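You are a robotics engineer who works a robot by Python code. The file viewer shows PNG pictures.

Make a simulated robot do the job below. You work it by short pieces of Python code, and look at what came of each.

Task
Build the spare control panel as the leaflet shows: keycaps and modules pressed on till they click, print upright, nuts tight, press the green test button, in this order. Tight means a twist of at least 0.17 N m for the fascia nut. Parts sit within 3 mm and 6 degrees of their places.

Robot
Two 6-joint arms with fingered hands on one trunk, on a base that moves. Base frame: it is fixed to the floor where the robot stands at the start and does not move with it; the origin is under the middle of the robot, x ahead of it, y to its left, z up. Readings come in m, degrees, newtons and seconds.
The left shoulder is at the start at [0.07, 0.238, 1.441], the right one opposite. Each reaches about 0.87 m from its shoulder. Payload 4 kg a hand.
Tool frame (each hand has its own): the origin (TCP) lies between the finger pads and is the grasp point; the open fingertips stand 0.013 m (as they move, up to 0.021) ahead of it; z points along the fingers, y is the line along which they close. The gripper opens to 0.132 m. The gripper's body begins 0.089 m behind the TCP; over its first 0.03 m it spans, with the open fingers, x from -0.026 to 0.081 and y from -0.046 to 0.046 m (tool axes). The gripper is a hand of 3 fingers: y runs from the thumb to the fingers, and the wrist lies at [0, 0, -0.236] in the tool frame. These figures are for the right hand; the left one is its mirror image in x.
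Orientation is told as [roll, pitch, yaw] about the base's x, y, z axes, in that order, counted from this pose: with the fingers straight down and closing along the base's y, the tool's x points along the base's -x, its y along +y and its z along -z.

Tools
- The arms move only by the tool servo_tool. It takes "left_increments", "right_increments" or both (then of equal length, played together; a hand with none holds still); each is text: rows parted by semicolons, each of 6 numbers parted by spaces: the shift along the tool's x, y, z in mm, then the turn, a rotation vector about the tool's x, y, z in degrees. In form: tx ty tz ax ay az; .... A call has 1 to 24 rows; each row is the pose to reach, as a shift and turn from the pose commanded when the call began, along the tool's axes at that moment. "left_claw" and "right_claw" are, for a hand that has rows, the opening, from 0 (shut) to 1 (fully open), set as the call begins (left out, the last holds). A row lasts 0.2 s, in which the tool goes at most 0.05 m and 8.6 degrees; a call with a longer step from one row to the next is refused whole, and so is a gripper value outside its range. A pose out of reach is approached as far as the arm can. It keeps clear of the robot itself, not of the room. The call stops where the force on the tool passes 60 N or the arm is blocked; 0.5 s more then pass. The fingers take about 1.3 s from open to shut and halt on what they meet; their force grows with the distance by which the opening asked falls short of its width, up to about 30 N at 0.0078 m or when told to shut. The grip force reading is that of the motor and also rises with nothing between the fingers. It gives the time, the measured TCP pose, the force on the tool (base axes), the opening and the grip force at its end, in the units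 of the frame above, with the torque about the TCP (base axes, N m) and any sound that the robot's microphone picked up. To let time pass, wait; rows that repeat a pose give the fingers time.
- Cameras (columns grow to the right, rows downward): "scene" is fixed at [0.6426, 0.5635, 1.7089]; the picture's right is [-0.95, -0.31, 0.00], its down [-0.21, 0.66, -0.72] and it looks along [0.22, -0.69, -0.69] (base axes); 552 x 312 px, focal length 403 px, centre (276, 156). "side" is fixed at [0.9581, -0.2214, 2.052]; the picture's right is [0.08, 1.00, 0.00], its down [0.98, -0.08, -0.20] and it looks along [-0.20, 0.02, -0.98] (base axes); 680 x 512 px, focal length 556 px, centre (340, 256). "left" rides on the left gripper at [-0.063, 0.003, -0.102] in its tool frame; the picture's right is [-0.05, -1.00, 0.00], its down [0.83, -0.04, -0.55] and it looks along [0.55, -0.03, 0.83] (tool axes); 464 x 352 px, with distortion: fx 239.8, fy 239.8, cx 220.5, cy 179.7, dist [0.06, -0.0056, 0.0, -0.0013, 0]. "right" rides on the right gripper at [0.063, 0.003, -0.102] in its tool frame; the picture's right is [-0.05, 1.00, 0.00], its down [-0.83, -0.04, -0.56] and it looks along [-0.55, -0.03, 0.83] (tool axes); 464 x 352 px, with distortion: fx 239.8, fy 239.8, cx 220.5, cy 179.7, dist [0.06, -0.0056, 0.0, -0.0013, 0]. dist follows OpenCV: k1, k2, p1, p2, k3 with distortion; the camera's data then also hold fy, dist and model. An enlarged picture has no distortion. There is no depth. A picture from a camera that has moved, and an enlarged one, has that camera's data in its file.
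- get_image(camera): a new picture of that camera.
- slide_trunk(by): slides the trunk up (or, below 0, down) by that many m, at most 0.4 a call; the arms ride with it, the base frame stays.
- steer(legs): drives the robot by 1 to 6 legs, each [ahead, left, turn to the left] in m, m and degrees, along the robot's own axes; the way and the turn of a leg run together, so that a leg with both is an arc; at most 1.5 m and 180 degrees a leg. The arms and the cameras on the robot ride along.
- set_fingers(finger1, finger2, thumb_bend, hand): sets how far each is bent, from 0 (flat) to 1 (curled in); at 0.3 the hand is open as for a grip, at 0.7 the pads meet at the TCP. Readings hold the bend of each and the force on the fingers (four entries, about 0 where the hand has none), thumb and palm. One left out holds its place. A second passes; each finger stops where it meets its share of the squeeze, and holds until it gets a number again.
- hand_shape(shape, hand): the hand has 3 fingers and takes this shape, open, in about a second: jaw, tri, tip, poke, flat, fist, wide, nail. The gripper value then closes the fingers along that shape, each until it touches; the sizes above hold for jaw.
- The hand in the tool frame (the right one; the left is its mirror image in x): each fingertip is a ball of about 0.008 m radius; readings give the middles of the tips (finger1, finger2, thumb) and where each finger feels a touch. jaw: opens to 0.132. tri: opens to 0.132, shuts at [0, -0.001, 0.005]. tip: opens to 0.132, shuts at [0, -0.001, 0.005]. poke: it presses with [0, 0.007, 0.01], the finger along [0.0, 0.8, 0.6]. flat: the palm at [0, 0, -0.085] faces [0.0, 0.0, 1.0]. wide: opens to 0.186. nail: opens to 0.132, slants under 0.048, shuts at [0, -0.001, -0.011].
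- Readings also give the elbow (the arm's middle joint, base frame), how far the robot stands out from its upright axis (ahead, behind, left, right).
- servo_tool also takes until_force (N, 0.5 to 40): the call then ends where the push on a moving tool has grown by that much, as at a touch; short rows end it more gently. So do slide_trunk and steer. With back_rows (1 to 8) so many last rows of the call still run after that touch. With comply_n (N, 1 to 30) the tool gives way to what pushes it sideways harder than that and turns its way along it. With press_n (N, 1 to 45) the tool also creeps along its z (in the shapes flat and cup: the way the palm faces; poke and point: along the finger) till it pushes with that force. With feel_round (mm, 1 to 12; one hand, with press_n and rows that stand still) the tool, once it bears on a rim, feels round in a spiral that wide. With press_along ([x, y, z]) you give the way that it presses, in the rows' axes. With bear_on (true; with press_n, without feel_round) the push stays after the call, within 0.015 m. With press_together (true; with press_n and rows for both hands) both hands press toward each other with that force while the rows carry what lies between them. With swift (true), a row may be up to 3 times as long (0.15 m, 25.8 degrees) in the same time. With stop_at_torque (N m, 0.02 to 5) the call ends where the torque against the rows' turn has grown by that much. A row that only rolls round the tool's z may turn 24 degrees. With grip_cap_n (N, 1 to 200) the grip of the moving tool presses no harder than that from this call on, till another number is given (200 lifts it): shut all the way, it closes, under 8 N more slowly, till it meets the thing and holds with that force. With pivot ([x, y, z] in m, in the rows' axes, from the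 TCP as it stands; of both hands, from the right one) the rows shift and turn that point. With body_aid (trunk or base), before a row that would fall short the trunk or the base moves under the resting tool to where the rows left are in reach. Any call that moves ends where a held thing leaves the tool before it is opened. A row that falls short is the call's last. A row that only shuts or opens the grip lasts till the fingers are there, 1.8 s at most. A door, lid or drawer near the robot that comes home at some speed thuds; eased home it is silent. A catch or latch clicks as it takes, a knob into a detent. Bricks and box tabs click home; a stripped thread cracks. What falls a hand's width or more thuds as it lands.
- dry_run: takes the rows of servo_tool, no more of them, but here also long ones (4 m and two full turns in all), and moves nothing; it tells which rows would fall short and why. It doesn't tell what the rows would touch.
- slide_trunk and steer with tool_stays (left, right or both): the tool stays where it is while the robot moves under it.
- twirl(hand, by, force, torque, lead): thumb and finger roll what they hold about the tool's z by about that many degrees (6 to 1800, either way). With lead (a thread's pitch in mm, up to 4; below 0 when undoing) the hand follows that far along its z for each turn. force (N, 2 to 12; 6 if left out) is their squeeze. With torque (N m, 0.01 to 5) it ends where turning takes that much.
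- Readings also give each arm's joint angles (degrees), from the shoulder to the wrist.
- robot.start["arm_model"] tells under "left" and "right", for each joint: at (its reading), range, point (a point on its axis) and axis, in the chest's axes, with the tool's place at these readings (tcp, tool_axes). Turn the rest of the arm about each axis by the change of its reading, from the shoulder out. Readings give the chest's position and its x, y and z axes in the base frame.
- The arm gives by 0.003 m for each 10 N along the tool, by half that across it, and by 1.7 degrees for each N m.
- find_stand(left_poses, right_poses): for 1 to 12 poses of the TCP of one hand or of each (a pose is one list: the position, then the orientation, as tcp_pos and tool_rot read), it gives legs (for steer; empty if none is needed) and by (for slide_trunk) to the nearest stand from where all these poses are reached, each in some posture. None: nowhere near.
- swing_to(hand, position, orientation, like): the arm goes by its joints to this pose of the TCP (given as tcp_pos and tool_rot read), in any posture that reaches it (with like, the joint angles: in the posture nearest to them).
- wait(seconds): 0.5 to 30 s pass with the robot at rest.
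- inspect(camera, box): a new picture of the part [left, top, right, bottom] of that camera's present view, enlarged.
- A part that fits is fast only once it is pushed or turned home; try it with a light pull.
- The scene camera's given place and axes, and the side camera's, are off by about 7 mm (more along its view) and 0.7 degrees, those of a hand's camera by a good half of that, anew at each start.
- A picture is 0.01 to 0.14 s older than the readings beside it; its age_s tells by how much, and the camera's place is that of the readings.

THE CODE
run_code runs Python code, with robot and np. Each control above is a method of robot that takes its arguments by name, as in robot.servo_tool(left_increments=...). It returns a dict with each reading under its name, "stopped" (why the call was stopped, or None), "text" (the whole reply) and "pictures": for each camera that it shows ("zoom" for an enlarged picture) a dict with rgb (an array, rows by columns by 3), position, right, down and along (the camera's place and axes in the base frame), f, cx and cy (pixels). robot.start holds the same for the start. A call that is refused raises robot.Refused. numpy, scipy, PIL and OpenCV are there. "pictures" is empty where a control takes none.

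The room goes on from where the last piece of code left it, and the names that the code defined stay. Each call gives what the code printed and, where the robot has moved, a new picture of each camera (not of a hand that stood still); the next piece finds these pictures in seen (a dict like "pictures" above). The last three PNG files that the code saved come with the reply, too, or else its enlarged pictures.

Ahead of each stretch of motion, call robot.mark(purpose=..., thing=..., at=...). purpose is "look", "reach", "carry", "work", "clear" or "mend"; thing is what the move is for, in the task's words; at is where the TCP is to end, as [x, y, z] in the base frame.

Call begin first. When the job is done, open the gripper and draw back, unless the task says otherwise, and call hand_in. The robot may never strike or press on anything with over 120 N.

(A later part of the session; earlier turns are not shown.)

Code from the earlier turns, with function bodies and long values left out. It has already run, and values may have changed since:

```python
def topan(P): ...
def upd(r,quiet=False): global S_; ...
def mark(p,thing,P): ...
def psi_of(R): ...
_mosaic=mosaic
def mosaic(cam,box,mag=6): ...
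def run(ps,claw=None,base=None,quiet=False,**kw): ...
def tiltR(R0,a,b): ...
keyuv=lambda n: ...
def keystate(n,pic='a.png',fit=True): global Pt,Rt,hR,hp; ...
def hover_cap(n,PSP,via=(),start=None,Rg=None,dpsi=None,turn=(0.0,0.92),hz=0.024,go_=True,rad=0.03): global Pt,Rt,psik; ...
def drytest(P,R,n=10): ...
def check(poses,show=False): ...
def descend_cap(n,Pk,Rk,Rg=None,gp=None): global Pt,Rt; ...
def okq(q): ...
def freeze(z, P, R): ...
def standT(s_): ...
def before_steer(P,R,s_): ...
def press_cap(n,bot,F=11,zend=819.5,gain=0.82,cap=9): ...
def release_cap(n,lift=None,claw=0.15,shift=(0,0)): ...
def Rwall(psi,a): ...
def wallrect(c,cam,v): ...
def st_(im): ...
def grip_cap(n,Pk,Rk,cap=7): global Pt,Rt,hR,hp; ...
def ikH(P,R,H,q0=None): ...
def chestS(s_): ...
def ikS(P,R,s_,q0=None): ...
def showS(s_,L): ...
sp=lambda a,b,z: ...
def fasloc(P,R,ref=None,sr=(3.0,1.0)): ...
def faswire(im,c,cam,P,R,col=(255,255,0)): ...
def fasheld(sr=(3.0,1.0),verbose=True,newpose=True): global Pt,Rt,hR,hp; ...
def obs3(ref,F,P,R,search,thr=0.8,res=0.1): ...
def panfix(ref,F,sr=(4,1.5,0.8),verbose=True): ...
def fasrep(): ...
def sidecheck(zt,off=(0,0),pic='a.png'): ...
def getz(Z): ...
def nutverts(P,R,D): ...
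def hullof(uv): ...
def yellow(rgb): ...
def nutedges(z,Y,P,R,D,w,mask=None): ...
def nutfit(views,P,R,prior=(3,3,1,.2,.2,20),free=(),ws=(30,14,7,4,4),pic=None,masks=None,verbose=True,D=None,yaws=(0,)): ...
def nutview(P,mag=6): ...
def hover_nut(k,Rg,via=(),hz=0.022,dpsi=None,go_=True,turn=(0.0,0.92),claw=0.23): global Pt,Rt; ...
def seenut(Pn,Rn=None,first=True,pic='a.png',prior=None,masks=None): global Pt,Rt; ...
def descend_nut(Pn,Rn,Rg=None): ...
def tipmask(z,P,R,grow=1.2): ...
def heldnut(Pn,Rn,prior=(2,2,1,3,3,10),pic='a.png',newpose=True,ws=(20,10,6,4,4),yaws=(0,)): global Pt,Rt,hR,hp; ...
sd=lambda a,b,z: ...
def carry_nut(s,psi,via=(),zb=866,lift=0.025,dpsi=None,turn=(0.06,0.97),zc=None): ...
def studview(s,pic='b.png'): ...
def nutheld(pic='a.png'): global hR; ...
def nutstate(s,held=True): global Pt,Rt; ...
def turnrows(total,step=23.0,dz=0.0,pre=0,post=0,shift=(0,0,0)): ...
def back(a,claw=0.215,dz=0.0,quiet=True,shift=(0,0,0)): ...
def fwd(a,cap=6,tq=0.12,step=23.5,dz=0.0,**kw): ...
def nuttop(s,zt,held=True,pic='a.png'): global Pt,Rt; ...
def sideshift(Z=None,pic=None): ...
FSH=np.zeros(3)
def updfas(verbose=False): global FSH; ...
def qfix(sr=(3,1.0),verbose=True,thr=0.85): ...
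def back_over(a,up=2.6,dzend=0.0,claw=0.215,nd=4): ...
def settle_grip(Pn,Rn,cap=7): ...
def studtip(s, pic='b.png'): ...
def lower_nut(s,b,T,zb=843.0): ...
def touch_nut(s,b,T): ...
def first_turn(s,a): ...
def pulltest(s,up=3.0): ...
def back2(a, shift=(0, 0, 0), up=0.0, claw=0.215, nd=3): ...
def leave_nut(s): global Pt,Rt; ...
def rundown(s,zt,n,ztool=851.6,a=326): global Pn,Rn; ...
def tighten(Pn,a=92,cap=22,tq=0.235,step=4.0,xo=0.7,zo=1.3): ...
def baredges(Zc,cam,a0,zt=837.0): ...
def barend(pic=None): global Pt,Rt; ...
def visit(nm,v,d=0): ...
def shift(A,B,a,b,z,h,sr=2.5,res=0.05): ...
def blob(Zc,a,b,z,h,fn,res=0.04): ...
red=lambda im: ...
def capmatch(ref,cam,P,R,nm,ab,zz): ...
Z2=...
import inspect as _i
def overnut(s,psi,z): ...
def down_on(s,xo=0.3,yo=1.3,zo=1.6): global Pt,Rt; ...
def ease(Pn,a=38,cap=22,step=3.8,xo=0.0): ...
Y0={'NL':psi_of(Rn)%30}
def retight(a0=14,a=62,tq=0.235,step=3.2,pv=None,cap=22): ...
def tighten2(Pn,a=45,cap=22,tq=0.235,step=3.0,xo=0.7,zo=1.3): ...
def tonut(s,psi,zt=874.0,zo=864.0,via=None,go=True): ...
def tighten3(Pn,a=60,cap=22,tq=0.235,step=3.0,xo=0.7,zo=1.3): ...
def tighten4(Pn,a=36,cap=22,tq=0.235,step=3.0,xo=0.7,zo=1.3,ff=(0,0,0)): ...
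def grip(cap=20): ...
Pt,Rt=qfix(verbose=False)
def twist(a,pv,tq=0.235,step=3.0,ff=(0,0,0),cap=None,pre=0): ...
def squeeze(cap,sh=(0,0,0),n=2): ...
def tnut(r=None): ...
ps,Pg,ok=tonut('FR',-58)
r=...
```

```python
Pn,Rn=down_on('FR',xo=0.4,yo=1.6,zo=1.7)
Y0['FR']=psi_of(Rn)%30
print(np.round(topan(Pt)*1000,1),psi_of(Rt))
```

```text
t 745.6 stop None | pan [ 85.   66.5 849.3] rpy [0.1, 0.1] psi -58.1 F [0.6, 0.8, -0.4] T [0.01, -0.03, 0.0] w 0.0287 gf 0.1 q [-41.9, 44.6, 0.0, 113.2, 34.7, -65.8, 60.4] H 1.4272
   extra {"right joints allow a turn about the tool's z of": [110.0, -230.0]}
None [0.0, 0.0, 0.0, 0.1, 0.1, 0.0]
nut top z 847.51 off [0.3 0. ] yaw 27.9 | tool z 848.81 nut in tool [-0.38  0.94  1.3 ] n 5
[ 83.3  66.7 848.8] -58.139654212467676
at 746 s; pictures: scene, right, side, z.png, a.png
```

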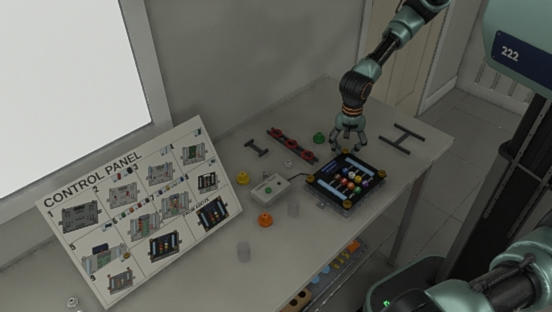

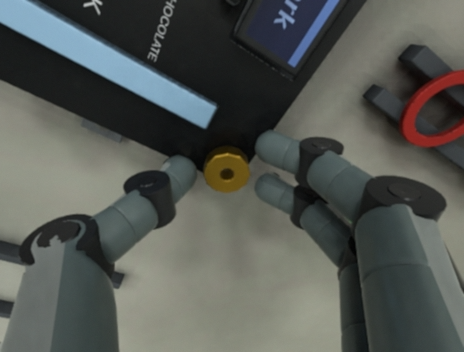

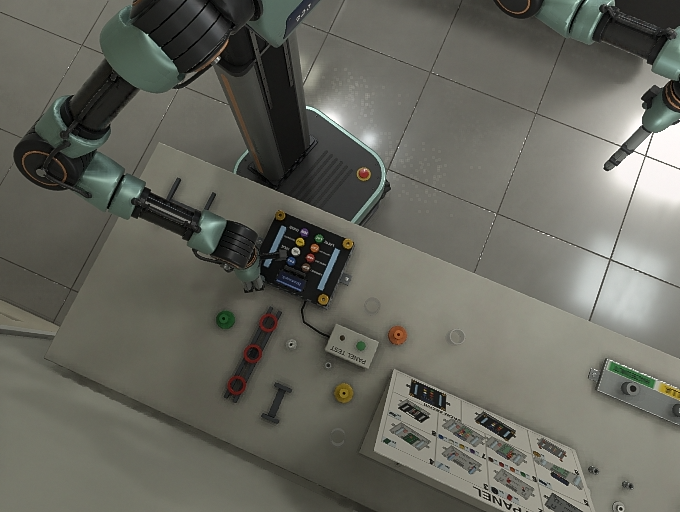

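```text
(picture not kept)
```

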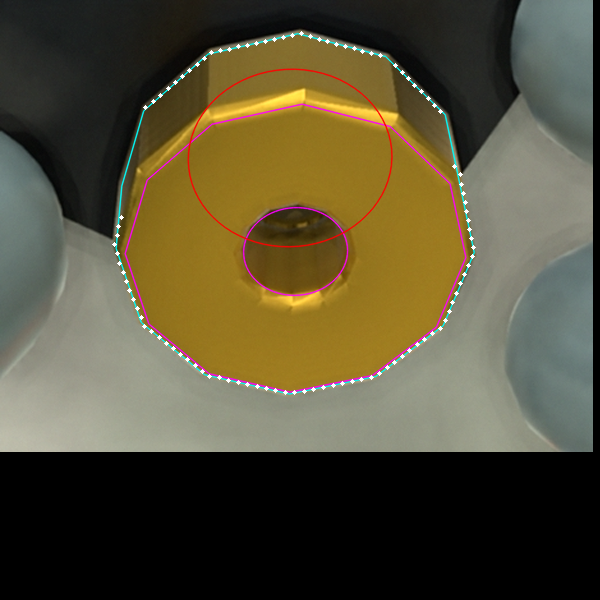

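```python
def asym(r): ft=np.array(r['right_fingertips'])*1000; return ft[0,1]-ft[1,1]
mark('mend','fascia nut',Pt)
r=squeeze(6.5,(-0.3,-0.4,-0.2),3)
r=squeeze(14,(0,0,0),1); print('asym',asym(r))
if -3.5<asym(r)<1.5 and min(r['right_finger forces'][:2])>2:
    r=twist(-21,[0.0,0.0015,0],tq=0.33,step=3.5,cap=23,pre=1); print('asym',asym(r))
Pn,Rn=nuttop('FR',847.5)
print(np.round(topan(Pt)*1000,1),psi_of(Rt),'T about the nut',tnut(),Y0)
```

```text
sq t 747.2 F [0.8, 0.5, -0.5] T [0.03, 0.01, 0.0] 0.0139 [3.2, 2.9, 0.0, 0.0, 5.3, 0.1] [[0.0128, 0.013, 0.0052], [-0.0114, 0.0138, 0.0051], [-0.0002, -0.0175, 0.004]] [ 85.2  66.3 849.5]
sq t 747.8 F [0.3, 1.1, 0.1] T [-0.02, -0.01, -0.13] 0.0137 [6.9, 6.0, 0.0, 0.0, 11.6, 0.1] [[0.0128, 0.013, 0.0052], [-0.012, 0.0132, 0.0052], [-0.0001, -0.016, 0.0045]] [ 85.4  66.2 849.3]
asym -0.1999999999999993
twist t 749.6 turned -21.1 F [-0.6, -0.3, -0.2] T [0.03, -0.02, -0.06] w 0.0132 gf 22.9 [12.5, 10.9, 0.0, 0.1, 20.6, 0.1] [[0.0119, 0.0125, 0.0048], [-0.0119, 0.0118, 0.004], [-0.0001, -0.016, 0.0045]] None None [ 85.5  66.4 849. ]
asym 0.7000000000000011
nut top z 847.40 off [ 0.28 -0.02] yaw 20.7 | tool z 848.45 nut in tool [-0.38  1.3   1.05] n 5
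[ 83.9  66.5 848.5] -37.594909561187194 T about the nut -0.05971884565817753 {'NL': np.float64(19.93926799907743), 'NR': np.float64(25.85280567157315), 'FR': np.float64(27.892596246736844)}
at 750 s; pictures: scene, right, side, z.png, a.png
```

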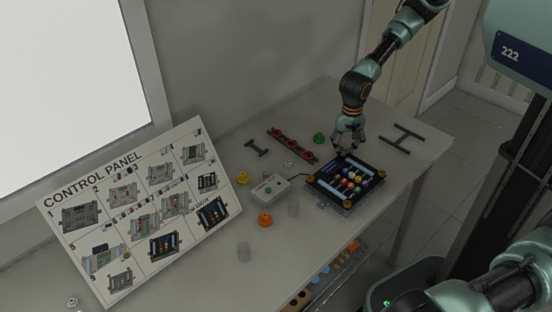

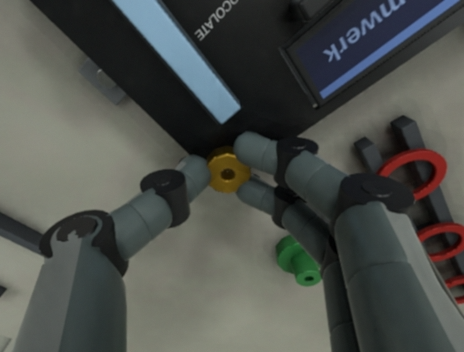

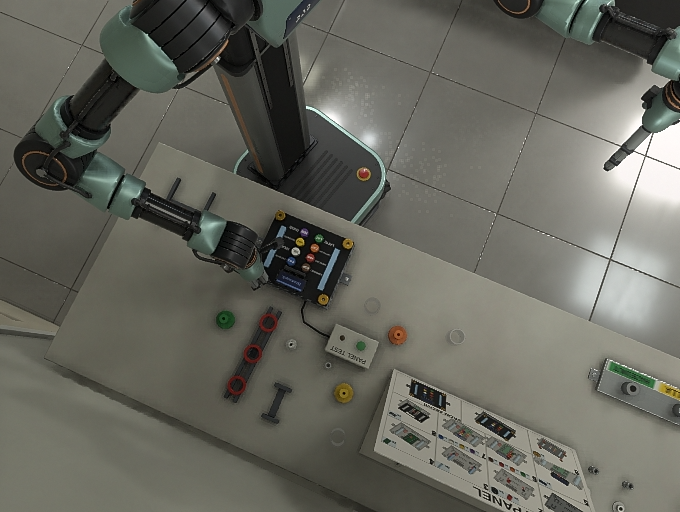

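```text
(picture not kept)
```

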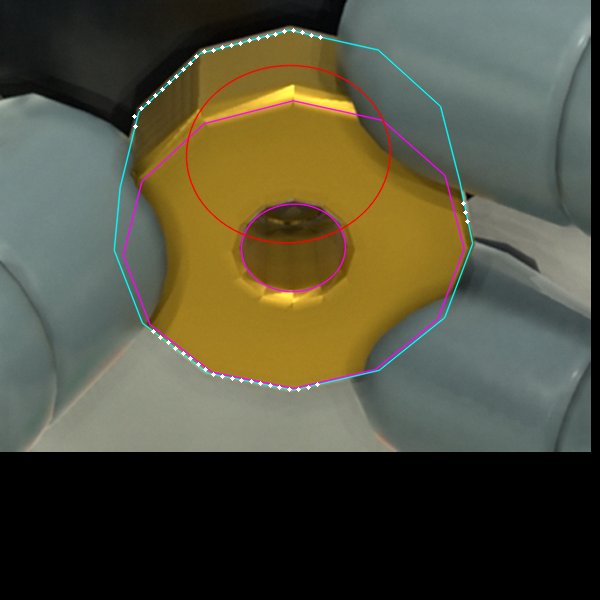

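```python
r=twist(29,[0.0,0.0014,0],tq=0.29,step=2.9,cap=26,ff=(-0.03,0,0)); print('asym',asym(r))
Pn,Rn=nuttop('FR',847.5)
print(np.round(topan(Pt)*1000,1),psi_of(Rt),'T about the nut',tnut(),Y0)
```

```text
twist t 751.9 turned 28.8 F [-3.2, 0.8, 0.6] T [-0.02, -0.02, 0.16] w 0.0131 gf 25.5 [17.3, 12.7, 0.0, 0.1, 26.3, 0.1] [[0.0121, 0.0118, 0.0052], [-0.0119, 0.0118, 0.004], [0.0004, -0.0156, 0.003]] None None [ 84.7  66.  849. ]
asym 0.0
nut top z 847.71 off [0.15 0.01] yaw 4.0 | tool z 848.64 nut in tool [-0.66  1.37  0.94] n 7
[ 82.9  66.1 848.6] -66.15744070048616 T about the nut 0.16135195745551498 {'NL': np.float64(19.93926799907743), 'NR': np.float64(25.85280567157315), 'FR': np.float64(27.892596246736844)}
at 752 s; pictures: scene, right, side, z.png, a.png
```

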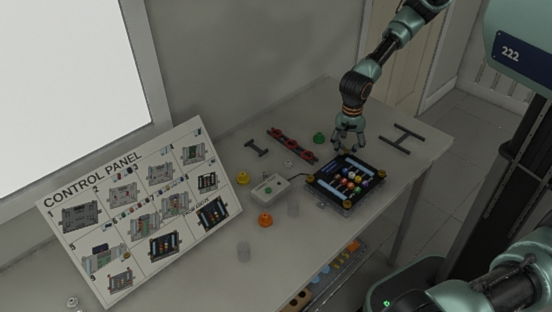

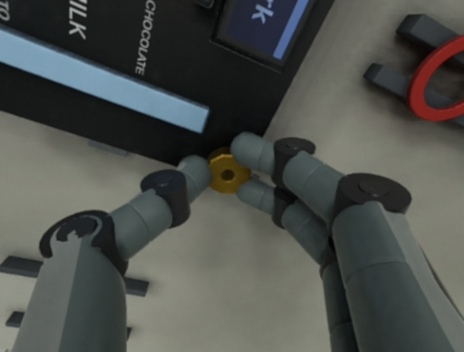

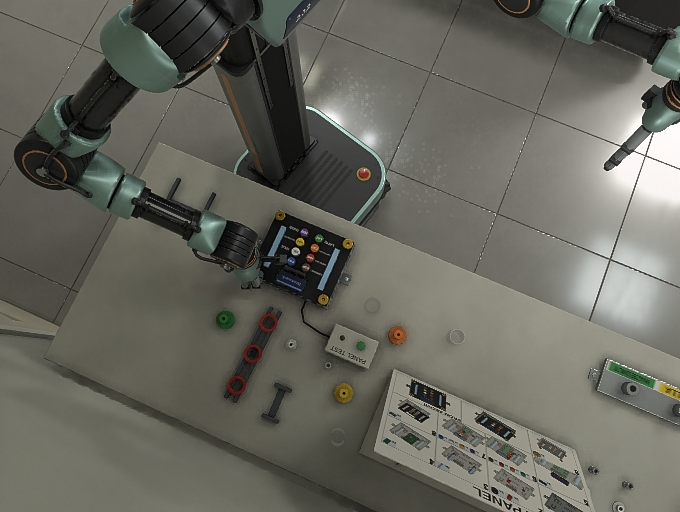

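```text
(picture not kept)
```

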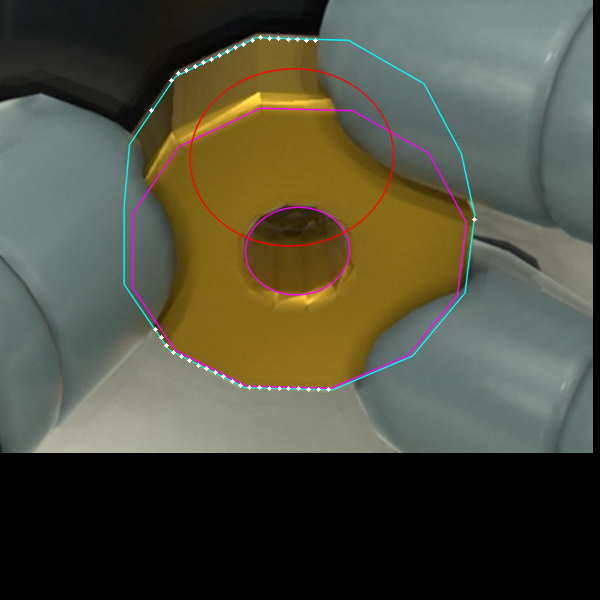

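```python
r=twist(16,[-0.0003,0.0014,0],tq=0.085,step=2.7,ff=(-0.06,0,0)); print('asym',asym(r))
Pn,Rn=nuttop('FR',847.5)
print(np.round(topan(Pt)*1000,1),psi_of(Rt),'T about the nut',tnut(),Y0)
```

```text
twist t 753.8 turned 16.2 F [-0.8, 5.0, -0.4] T [0.02, -0.02, 0.21] w 0.0126 gf 25.9 [19.9, 12.2, 0.0, 0.0, 25.2, 0.2] [[0.0117, 0.0102, 0.0049], [-0.012, 0.013, 0.0052], [0.0004, -0.0156, 0.003]] None None [ 84.   66.6 848.6]
asym -2.799999999999999
nut top z 847.83 off [0.08 0.04] yaw 23.3 | tool z 849.24 nut in tool [-0.67  1.68  1.4 ] n 7
[ 82.5  65.9 849.2] -82.03439882143871 T about the nut 0.2041459674265711 {'NL': np.float64(19.93926799907743), 'NR': np.float64(25.85280567157315), 'FR': np.float64(27.892596246736844)}
at 754 s; pictures: scene, right, side, z.png, a.png
```

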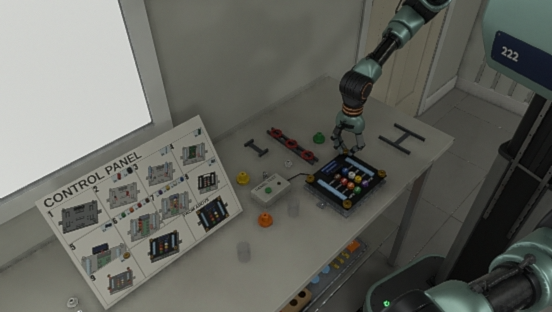

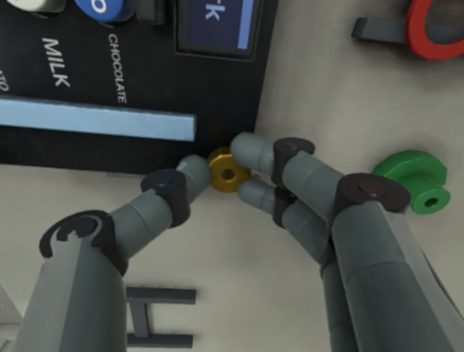

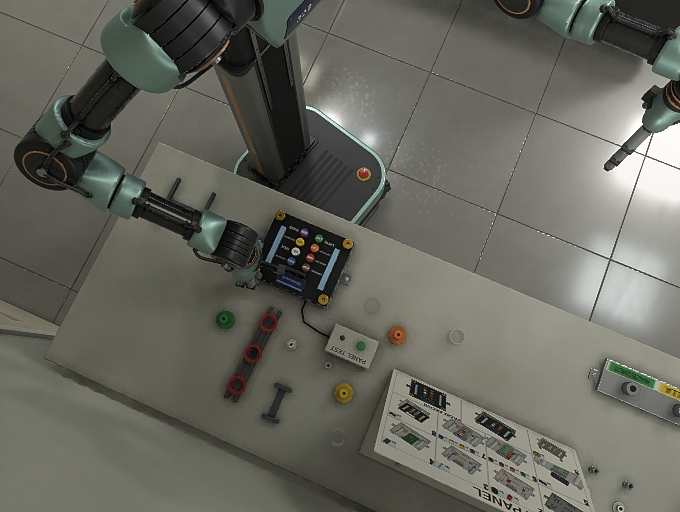

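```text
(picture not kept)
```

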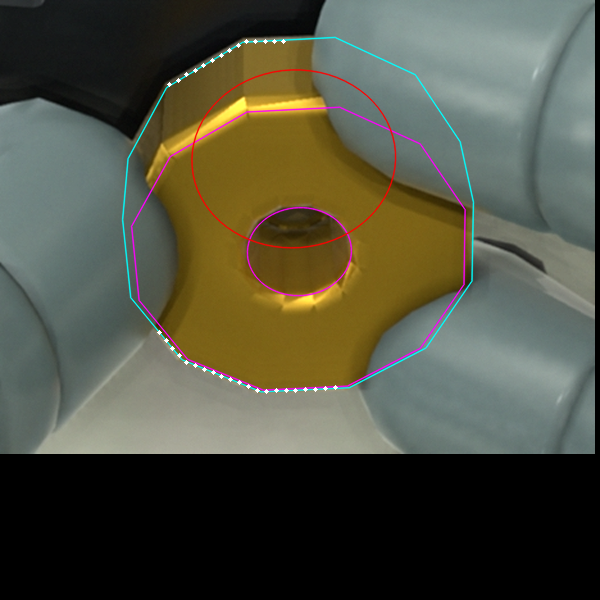

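```python
r=twist(11,[-0.0003,0.0016,0],tq=0.05,step=2.75,ff=(-0.08,0,0)); print('asym',asym(r))
Pn,Rn=nuttop('FR',847.5)
print(np.round(topan(Pt)*1000,1),psi_of(Rt),'T about the nut',tnut(),Y0)
```

```text
twist t 755.1 turned 9.0 F [-1.8, 3.0, 0.2] T [-0.02, 0.0, 0.21] w 0.0128 gf 25.9 [19.3, 13.2, 0.0, 0.0, 26.2, 0.1] [[0.0117, 0.0102, 0.0049], [-0.012, 0.013, 0.0052], [0.0004, -0.0156, 0.003]] None stopped in row 4 (right hand): the torque grew by the amount asked; the commanded pose is now the measured one [ 83.5  66.5 848.4]
asym -2.799999999999999
nut top z 847.71 off [0.16 0.07] yaw 15.8 | tool z 849.04 nut in tool [-0.97  1.77  1.32] n 10
[ 82.  66. 849.] -91.29169013426193 T about the nut 0.20981801988162987 {'NL': np.float64(19.93926799907743), 'NR': np.float64(25.85280567157315), 'FR': np.float64(27.892596246736844)}
at 755 s; pictures: scene, right, side, z.png, a.png
```

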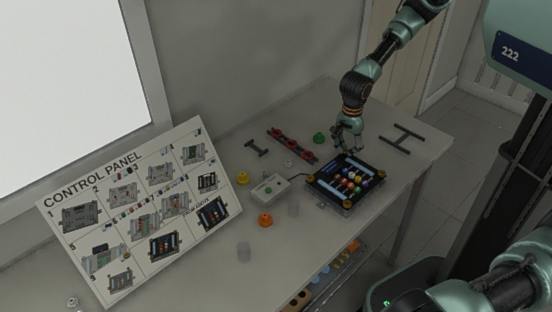

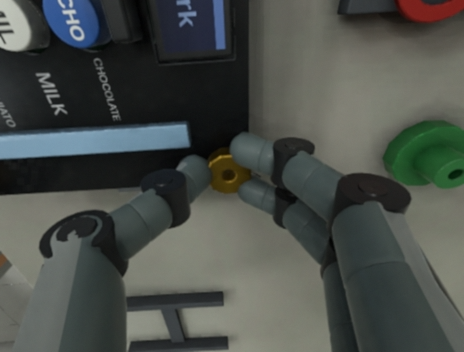

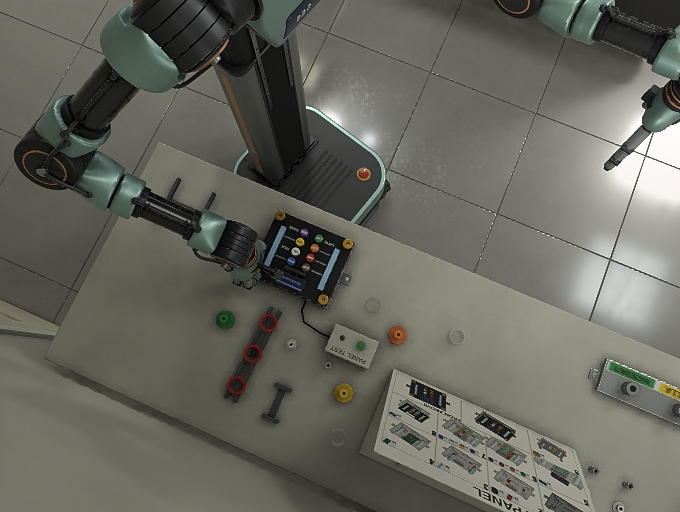

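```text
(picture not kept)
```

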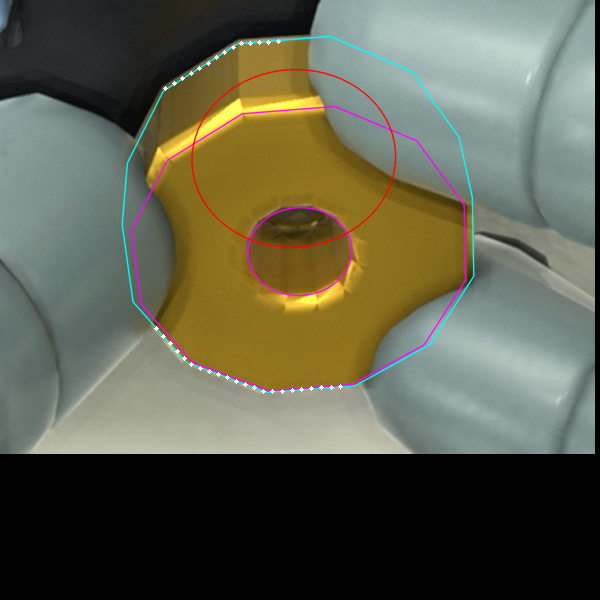

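```python
ps,Pg,ok=tonut('NR',55)
if ok and len(ps)<=24:
    mark('work','fascia nut',Pg)
    r=run(ps,claw=0.215,grip_cap_n=7); print(r.get('heard'))
    Pn,Rn=nuttop('NR',847.6)
    print(np.round(topan(Pt)*1000,1),psi_of(Rt))
```

```text
[ 82.  66. 849.] -91.3
[ 82.  66. 850.] -91.3
[ 82.  66. 856.] -91.3
[ 82.   64.4 871.5] -91.0
[ 82.1  58.4 874. ] -83.4
[ 82.2  51.7 874. ] -75.8
[ 82.3  45.  874. ] -68.2
[ 82.3  38.3 874. ] -60.5
[ 82.4  31.6 874. ] -52.9
[ 82.5  24.8 874. ] -45.3
[ 82.6  18.1 874. ] -37.7
[ 82.7  11.4 874. ] -30.1
[ 82.7   4.7 874. ] -22.5
[ 82.8  -2.  874. ] -14.9
[ 82.9  -8.7 874. ] -7.3
[ 83.  -15.4 874. ] 0.4
[ 83.1 -22.1 874. ] 8.0
[ 83.1 -28.8 874. ] 15.6
[ 83.2 -35.6 874. ] 23.2
[ 83.3 -42.3 874. ] 30.8
[ 83.4 -49.  874. ] 38.4
[ 83.4 -55.7 874. ] 46.0
[ 83.5 -62.4 873.7] 53.7
[ 83.6 -67.3 864. ] 55.0
rows 24 ik err 0.0001 qmin [-44.  10.   0. 113.   7. -83. -65.] qmax [-41.  49.   0. 127.  37. -66.  98.] qend [-44.  10.   0. 125.   7. -81. -65.]
True
t 761.8 stop None | pan [ 84.1 -65.  864. ] rpy [0.0, 0.2] psi 55.0 F [-0.1, -0.9, -0.4] T [0.07, 0.01, -0.01] w 0.0292 gf 0.1 q [-44.3, 10.7, 0.0, 125.6, 7.7, -81.0, -64.0] H 1.4267
   extra {"right joints allow a turn about the tool's z of": [230.0, -100.0]}
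None
nut top z 847.92 off [-0.02 -0.2 ] yaw 29.2 | tool z 864.08 nut in tool [ 1.7   2.37 16.16] n 33
[ 82.7 -65.6 864.1] 54.93746587649812
at 762 s; pictures: scene, right, side, z.png, a.png
```

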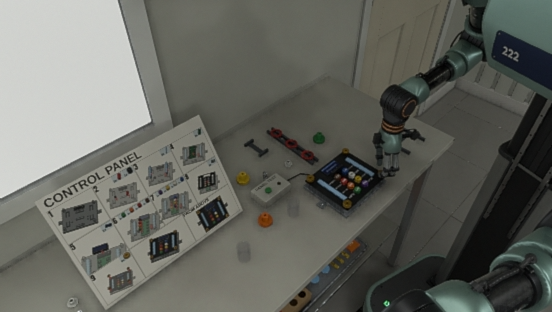

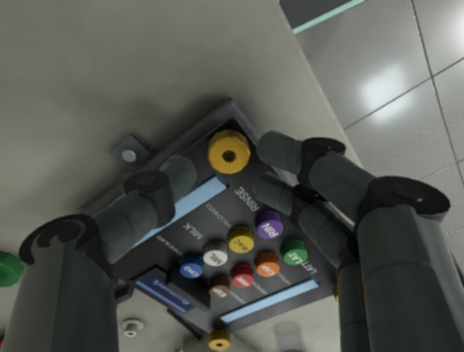

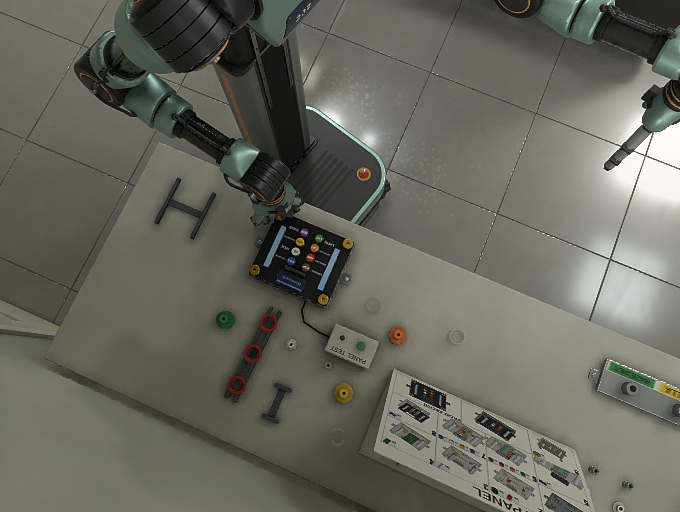

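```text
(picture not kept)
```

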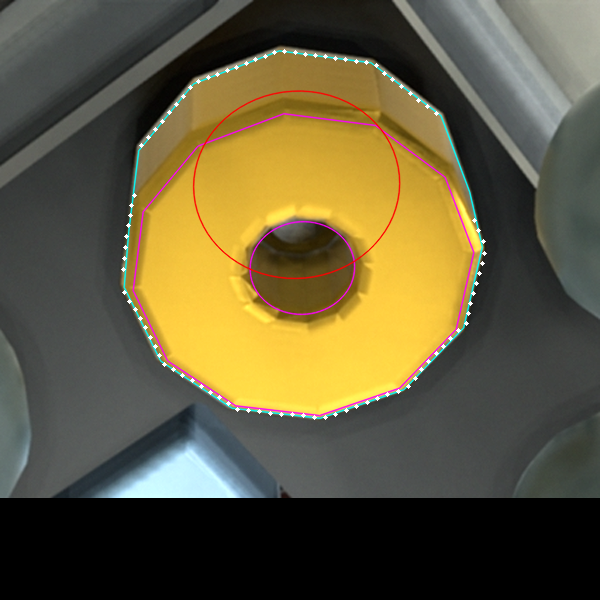

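```python
Z=mosaic('side',[240,200,365,320],6); print(baredges(Z,'side',66),baredges(Z,'side',-66))
o,_=sideshift(Z,pic='c.png'); print(o['barR'],FSH); updfas()
Pn,Rn=nuttop('NR',847.6)
```

```text
([[-6.1, 5.4], [-5.7, 5.8]], np.float64(49.7), np.float64(-49.6)) ([[-5.8, 5.7], [-5.8, 5.8]], np.float64(49.5), np.float64(-49.8))
fascia 24 [0.65 0.46] spread [0.13 0.19]
caps 8 [ 0. -0.] spread [0.01 0.01]
disp 4 [-0.    0.01] spread [0.01 0.01]
barR 2 [-0.04  0.02] spread [0.3  0.04]
barL 2 [0.02 0.03] spread [0.05 0.06]
[[ 66.      47.      -0.1896   0.0009]
 [ 66.     -47.       0.1115   0.0368]] [ 0.6023  0.3207 -0.1671]
fascia shift [ 0.68  0.46 -0.09] 24
nut top z 847.70 off [0.09 0.1 ] yaw 29.4 | tool z 864.01 nut in tool [ 1.66  2.37 16.31] n 33
at 762 s; pictures: c.png, z.png, a.png
```

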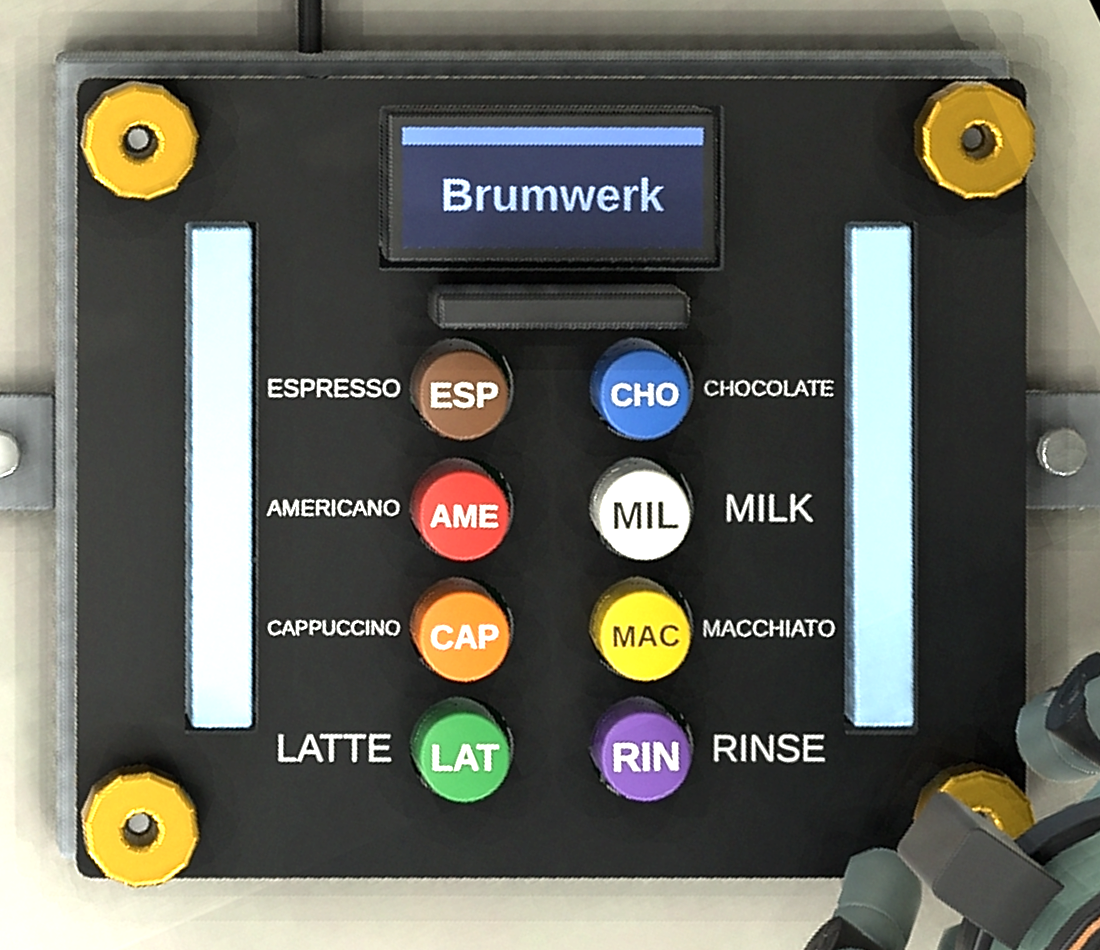

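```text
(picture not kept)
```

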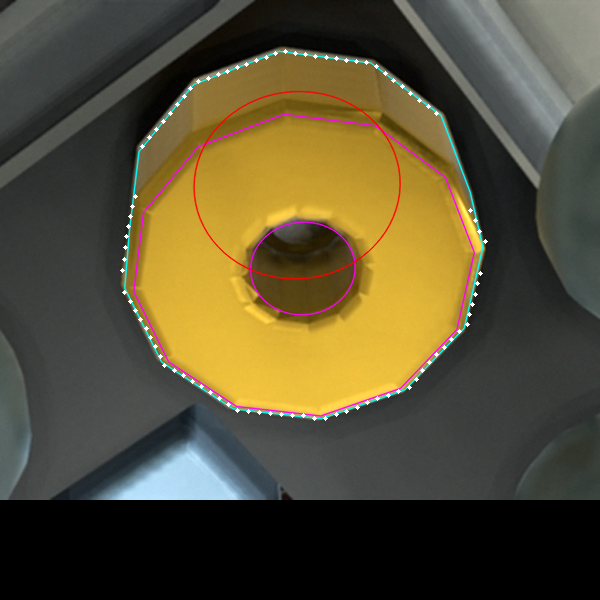

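```python
cands=[]
for k,v in list(globals().items()):
    if isinstance(v,dict) and 'rgb' in v: cands.append((k,v))
    elif isinstance(v,list) and len(v) and isinstance(v[0],dict) and 'rgb' in v[0]: cands.append((k,v))
print([(k,(v['rgb'].shape if isinstance(v,dict) else len(v))) for k,v in cands])
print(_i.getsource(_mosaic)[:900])
for k,v in cands:
    try:
        pos=(v if isinstance(v,dict) else v[0])['position']
        if pos[2]>2.0: print(k,baredges(v,'side',66))
    except Exception as e: print(k,'x',str(e)[:40])
```

```text
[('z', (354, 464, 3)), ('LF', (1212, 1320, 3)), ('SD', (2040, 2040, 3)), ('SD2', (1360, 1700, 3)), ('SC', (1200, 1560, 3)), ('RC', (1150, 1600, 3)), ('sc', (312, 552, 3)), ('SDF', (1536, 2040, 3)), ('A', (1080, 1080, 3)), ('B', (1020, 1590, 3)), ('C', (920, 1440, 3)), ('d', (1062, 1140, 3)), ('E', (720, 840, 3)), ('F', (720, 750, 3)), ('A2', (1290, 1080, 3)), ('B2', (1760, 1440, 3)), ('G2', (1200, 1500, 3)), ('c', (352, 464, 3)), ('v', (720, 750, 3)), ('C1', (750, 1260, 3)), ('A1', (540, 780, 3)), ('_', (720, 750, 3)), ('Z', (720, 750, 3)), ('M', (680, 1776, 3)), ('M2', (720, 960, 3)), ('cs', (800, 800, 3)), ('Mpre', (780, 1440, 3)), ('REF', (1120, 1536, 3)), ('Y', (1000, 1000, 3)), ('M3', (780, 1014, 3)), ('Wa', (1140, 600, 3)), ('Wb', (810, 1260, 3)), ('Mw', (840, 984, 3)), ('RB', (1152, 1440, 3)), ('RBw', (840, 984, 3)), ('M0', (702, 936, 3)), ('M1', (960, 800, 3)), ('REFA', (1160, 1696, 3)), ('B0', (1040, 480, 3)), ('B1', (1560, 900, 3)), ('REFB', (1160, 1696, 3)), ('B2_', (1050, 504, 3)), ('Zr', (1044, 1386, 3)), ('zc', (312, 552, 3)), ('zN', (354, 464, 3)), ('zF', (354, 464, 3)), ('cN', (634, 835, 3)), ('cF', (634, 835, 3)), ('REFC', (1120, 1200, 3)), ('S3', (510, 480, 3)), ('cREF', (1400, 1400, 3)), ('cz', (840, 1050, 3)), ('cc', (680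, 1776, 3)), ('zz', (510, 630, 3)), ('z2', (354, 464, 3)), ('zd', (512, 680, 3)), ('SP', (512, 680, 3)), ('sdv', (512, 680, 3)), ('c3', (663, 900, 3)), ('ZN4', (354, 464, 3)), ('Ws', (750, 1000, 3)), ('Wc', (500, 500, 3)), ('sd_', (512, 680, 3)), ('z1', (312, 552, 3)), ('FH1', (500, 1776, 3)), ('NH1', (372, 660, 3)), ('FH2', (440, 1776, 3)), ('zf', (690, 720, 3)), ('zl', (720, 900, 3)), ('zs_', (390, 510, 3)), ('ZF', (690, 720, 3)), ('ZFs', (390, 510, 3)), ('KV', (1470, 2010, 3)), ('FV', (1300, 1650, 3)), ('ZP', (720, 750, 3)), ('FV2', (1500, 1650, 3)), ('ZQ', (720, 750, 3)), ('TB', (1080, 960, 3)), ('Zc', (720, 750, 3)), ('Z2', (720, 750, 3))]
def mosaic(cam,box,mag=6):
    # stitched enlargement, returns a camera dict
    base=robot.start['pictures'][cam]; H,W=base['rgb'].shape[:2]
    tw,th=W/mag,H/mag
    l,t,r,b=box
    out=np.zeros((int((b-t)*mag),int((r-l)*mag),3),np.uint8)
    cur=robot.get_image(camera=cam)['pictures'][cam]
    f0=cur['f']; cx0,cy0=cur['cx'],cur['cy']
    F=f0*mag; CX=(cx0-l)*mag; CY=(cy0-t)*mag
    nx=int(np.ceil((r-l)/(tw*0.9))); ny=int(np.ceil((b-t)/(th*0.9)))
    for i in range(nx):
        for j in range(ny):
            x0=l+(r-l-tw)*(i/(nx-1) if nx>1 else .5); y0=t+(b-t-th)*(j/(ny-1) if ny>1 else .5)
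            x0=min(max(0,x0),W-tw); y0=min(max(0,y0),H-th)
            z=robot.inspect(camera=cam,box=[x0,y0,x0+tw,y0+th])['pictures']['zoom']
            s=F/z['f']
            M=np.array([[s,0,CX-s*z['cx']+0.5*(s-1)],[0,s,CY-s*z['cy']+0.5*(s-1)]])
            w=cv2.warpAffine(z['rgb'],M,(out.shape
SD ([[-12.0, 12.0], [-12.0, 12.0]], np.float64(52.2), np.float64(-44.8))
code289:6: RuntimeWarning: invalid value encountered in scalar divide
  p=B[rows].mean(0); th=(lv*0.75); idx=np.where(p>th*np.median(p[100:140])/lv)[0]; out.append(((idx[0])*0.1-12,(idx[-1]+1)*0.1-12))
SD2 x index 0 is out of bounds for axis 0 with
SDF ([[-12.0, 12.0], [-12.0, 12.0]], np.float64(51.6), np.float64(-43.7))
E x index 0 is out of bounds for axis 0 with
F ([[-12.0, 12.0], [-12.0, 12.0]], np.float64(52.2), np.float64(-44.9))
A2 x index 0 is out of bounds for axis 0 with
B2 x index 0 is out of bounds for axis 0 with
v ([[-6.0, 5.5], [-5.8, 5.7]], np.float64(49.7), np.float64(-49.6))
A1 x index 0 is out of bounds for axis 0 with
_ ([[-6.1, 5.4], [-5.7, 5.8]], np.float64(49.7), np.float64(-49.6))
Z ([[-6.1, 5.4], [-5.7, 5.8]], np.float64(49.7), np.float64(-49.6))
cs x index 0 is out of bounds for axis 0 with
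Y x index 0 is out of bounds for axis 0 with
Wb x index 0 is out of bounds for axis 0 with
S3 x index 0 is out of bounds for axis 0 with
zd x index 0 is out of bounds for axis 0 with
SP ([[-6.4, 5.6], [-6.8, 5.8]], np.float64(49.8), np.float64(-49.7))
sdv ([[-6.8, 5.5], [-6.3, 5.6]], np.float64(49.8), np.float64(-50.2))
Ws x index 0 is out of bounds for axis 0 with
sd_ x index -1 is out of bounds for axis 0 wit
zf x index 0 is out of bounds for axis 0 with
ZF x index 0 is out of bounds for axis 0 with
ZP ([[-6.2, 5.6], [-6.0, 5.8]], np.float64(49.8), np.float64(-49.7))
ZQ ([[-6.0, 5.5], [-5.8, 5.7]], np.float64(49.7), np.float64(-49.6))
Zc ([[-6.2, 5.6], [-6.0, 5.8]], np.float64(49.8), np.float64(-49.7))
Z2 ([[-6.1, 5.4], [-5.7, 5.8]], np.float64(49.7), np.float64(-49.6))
at 762 s; pictures: none, as the robot has not moved
```

```python
try:
    o2,_=sideshift(Z2,pic='c.png'); print(o2['barR'])
except Exception as e: print(e)
Pn,Rn=down_on('NR',xo=0.9,yo=1.8,zo=1.6)
print(np.round(topan(Pt)*1000,1),psi_of(Rt))
```

```text
fascia 12 [0.61 0.21] spread [0.17 0.3 ]
caps 3 [ 0. -0.] spread [0.   0.01]
disp 4 [-0.    0.01] spread [0.01 0.02]
barR 2 [-0.02  0.03] spread [0.29 0.  ]
barL 1 [-0.01  0.13] spread [0. 0.]
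[[ 66.      47.      -0.1655   0.0331]
 [ 66.     -47.       0.1259   0.0348]]
t 763.0 stop None | pan [ 85.5 -65.7 849.6] rpy [0.0, 0.2] psi 54.9 F [0.3, 0.4, -1.3] T [-0.03, -0.01, 0.02] w 0.0292 gf 0.1 q [-43.6, 9.6, 0.0, 122.7, 7.1, -78.8, -65.0] H 1.4267
   extra {"right joints allow a turn about the tool's z of": [230.0, -100.0]}
None [0.1, 0.1, 0.0, 0.1, 0.0, 0.1]
nut top z 847.74 off [0.12 0.1 ] yaw 29.1 | tool z 849.34 nut in tool [0.82 1.95 1.6 ] n 31
[ 83.4 -66.2 849.3] 54.990857930155244
at 763 s; pictures: scene, right, side, c.png, z.png, a.png
```

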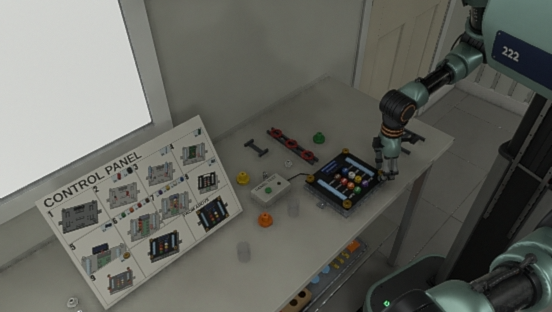

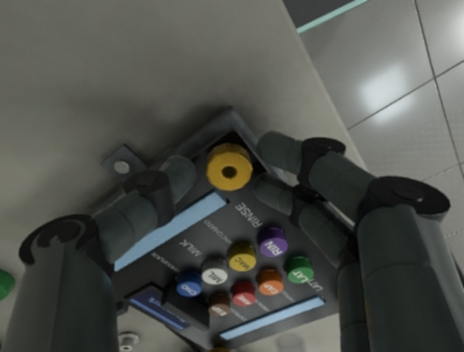

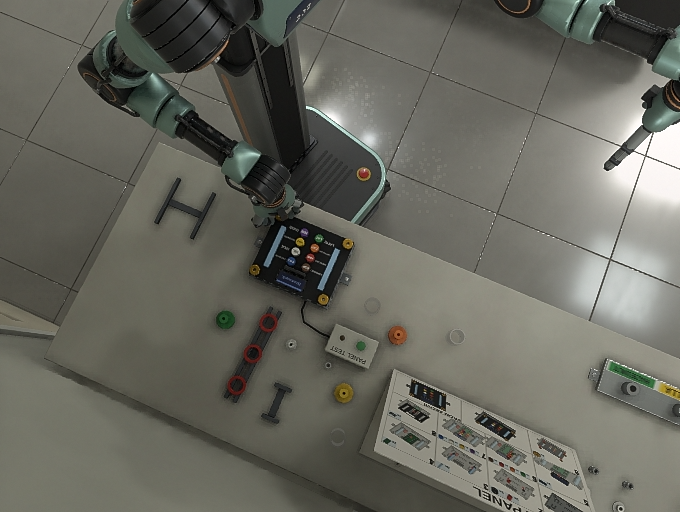

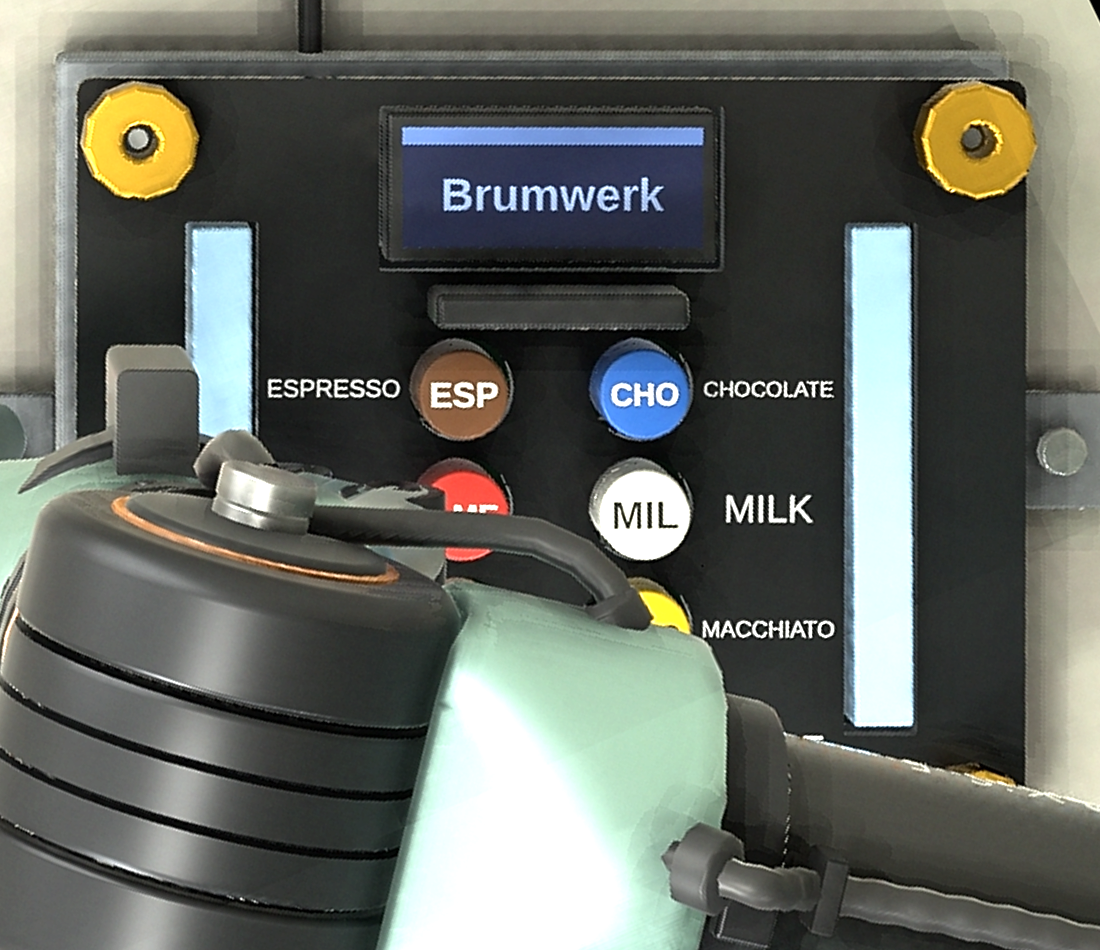

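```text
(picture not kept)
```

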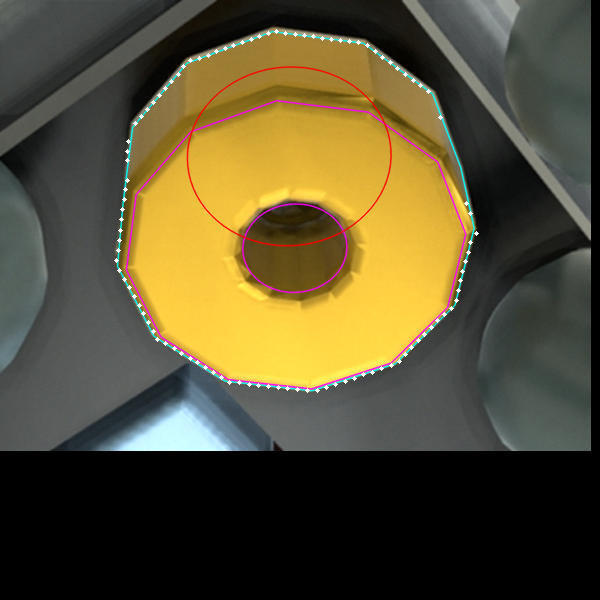

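```python
mark('work','fascia nut',Pt)
r=squeeze(6.5,(0,0,0),3)
r=squeeze(15,(0,0,0),1); print('asym',asym(r)); a0=asym(r)
if -2<a0<3.5 and min(r['right_finger forces'][:2])>2:
    r=twist(14,[0.0008,0.002,0],tq=0.3,step=3.5,cap=26,pre=1,ff=(float(np.clip((a0-1.0)*0.03,-0.06,0.06)),0,0)); print('asym',asym(r))
Pn,Rn=nuttop('NR',847.7)
print(np.round(topan(Pt)*1000,1),psi_of(Rt),'T about the nut',tnut())
```

```text
sq t 764.5 F [-0.5, 0.5, 0.9] T [-0.03, 0.03, 0.03] 0.0144 [2.7, 2.7, 0.0, 0.0, 5.5, 0.0] [[0.0122, 0.0165, 0.005], [-0.0114, 0.0136, 0.0049], [0.0, -0.016, 0.0044]] [ 85.7 -65.6 849.5]
sq t 765.8 F [3.1, -2.4, 0.3] T [-0.01, -0.04, 0.09] 0.0145 [6.5, 6.2, 0.0, 0.1, 15.7, 0.0] [[0.0123, 0.0141, 0.0054], [-0.0125, 0.0132, 0.0053], [-0.001, -0.0147, 0.0042]] [ 85.7 -65.8 849.2]
asym 0.9000000000000004
twist t 767.5 turned 14.1 F [8.3, -1.0, -0.5] T [0.01, 0.0, 0.14] w 0.013 gf 25.9 [17.0, 9.6, 0.1, 0.0, 26.4, 0.0] [[0.0114, 0.0152, 0.0056], [-0.0115, 0.008, 0.0029], [-0.0001, -0.0148, 0.0029]] None None [ 83.5 -64.3 850.5]
asym 7.199999999999999
nut top z 847.68 off [0.05 0.08] yaw 29.8 | tool z 848.90 nut in tool [3.26 2.22 1.22] n 23
[ 82.4 -64.4 848.9] 41.19358328178447 T about the nut 0.1479360418992092
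at 767 s; pictures: scene, right, side, z.png, a.png
```

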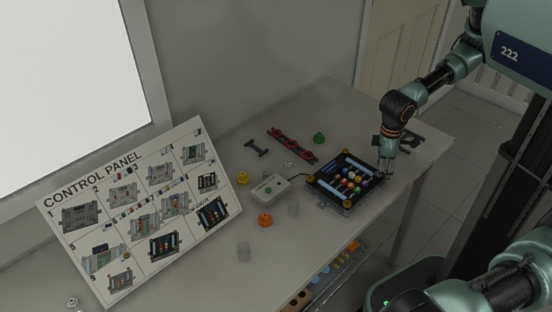

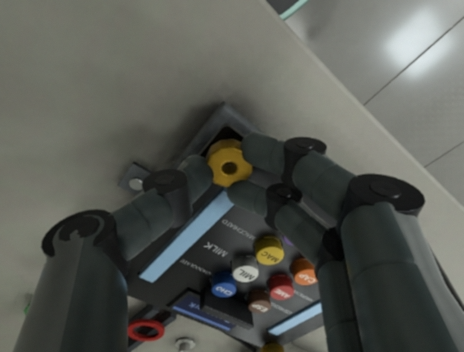

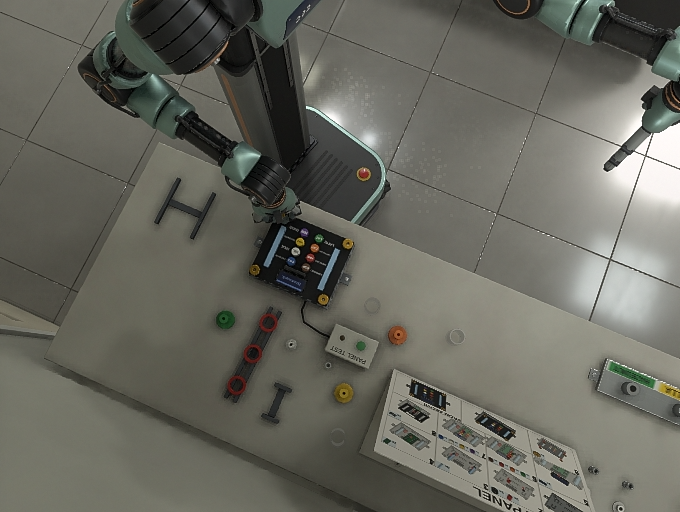

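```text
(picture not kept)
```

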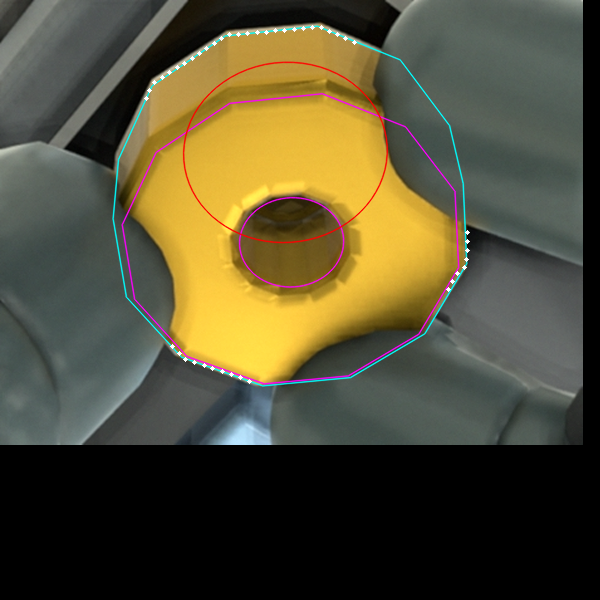

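```python
r=twist(15,[0.003,0.0022,0],tq=0.11,step=3.0,ff=(0.04,0,0)); print('asym',asym(r))
Pn,Rn=nuttop('NR',847.7)
print(np.round(topan(Pt)*1000,1),psi_of(Rt),'T about the nut',tnut())
```

```text
twist t 768.8 turned 15.3 F [7.5, -1.5, 0.4] T [0.02, -0.04, -0.01] w 0.0131 gf 25.6 [15.9, 18.3, 0.0, 0.0, 22.6, 0.1] [[0.0116, 0.0138, 0.0045], [-0.0117, 0.0111, 0.0042], [0.0006, -0.0145, 0.0033]] None None [ 86.9 -66.2 848.2]
asym 2.6999999999999993
nut top z 847.17 off [-0.1   0.42] yaw 29.1 | tool z 849.28 nut in tool [1.09 2.79 2.1 ] n 14
[ 84.8 -65.7 849.3] 25.996819561698175 T about the nut 0.009660261473198576
at 769 s; pictures: scene, right, side, z.png, a.png
```

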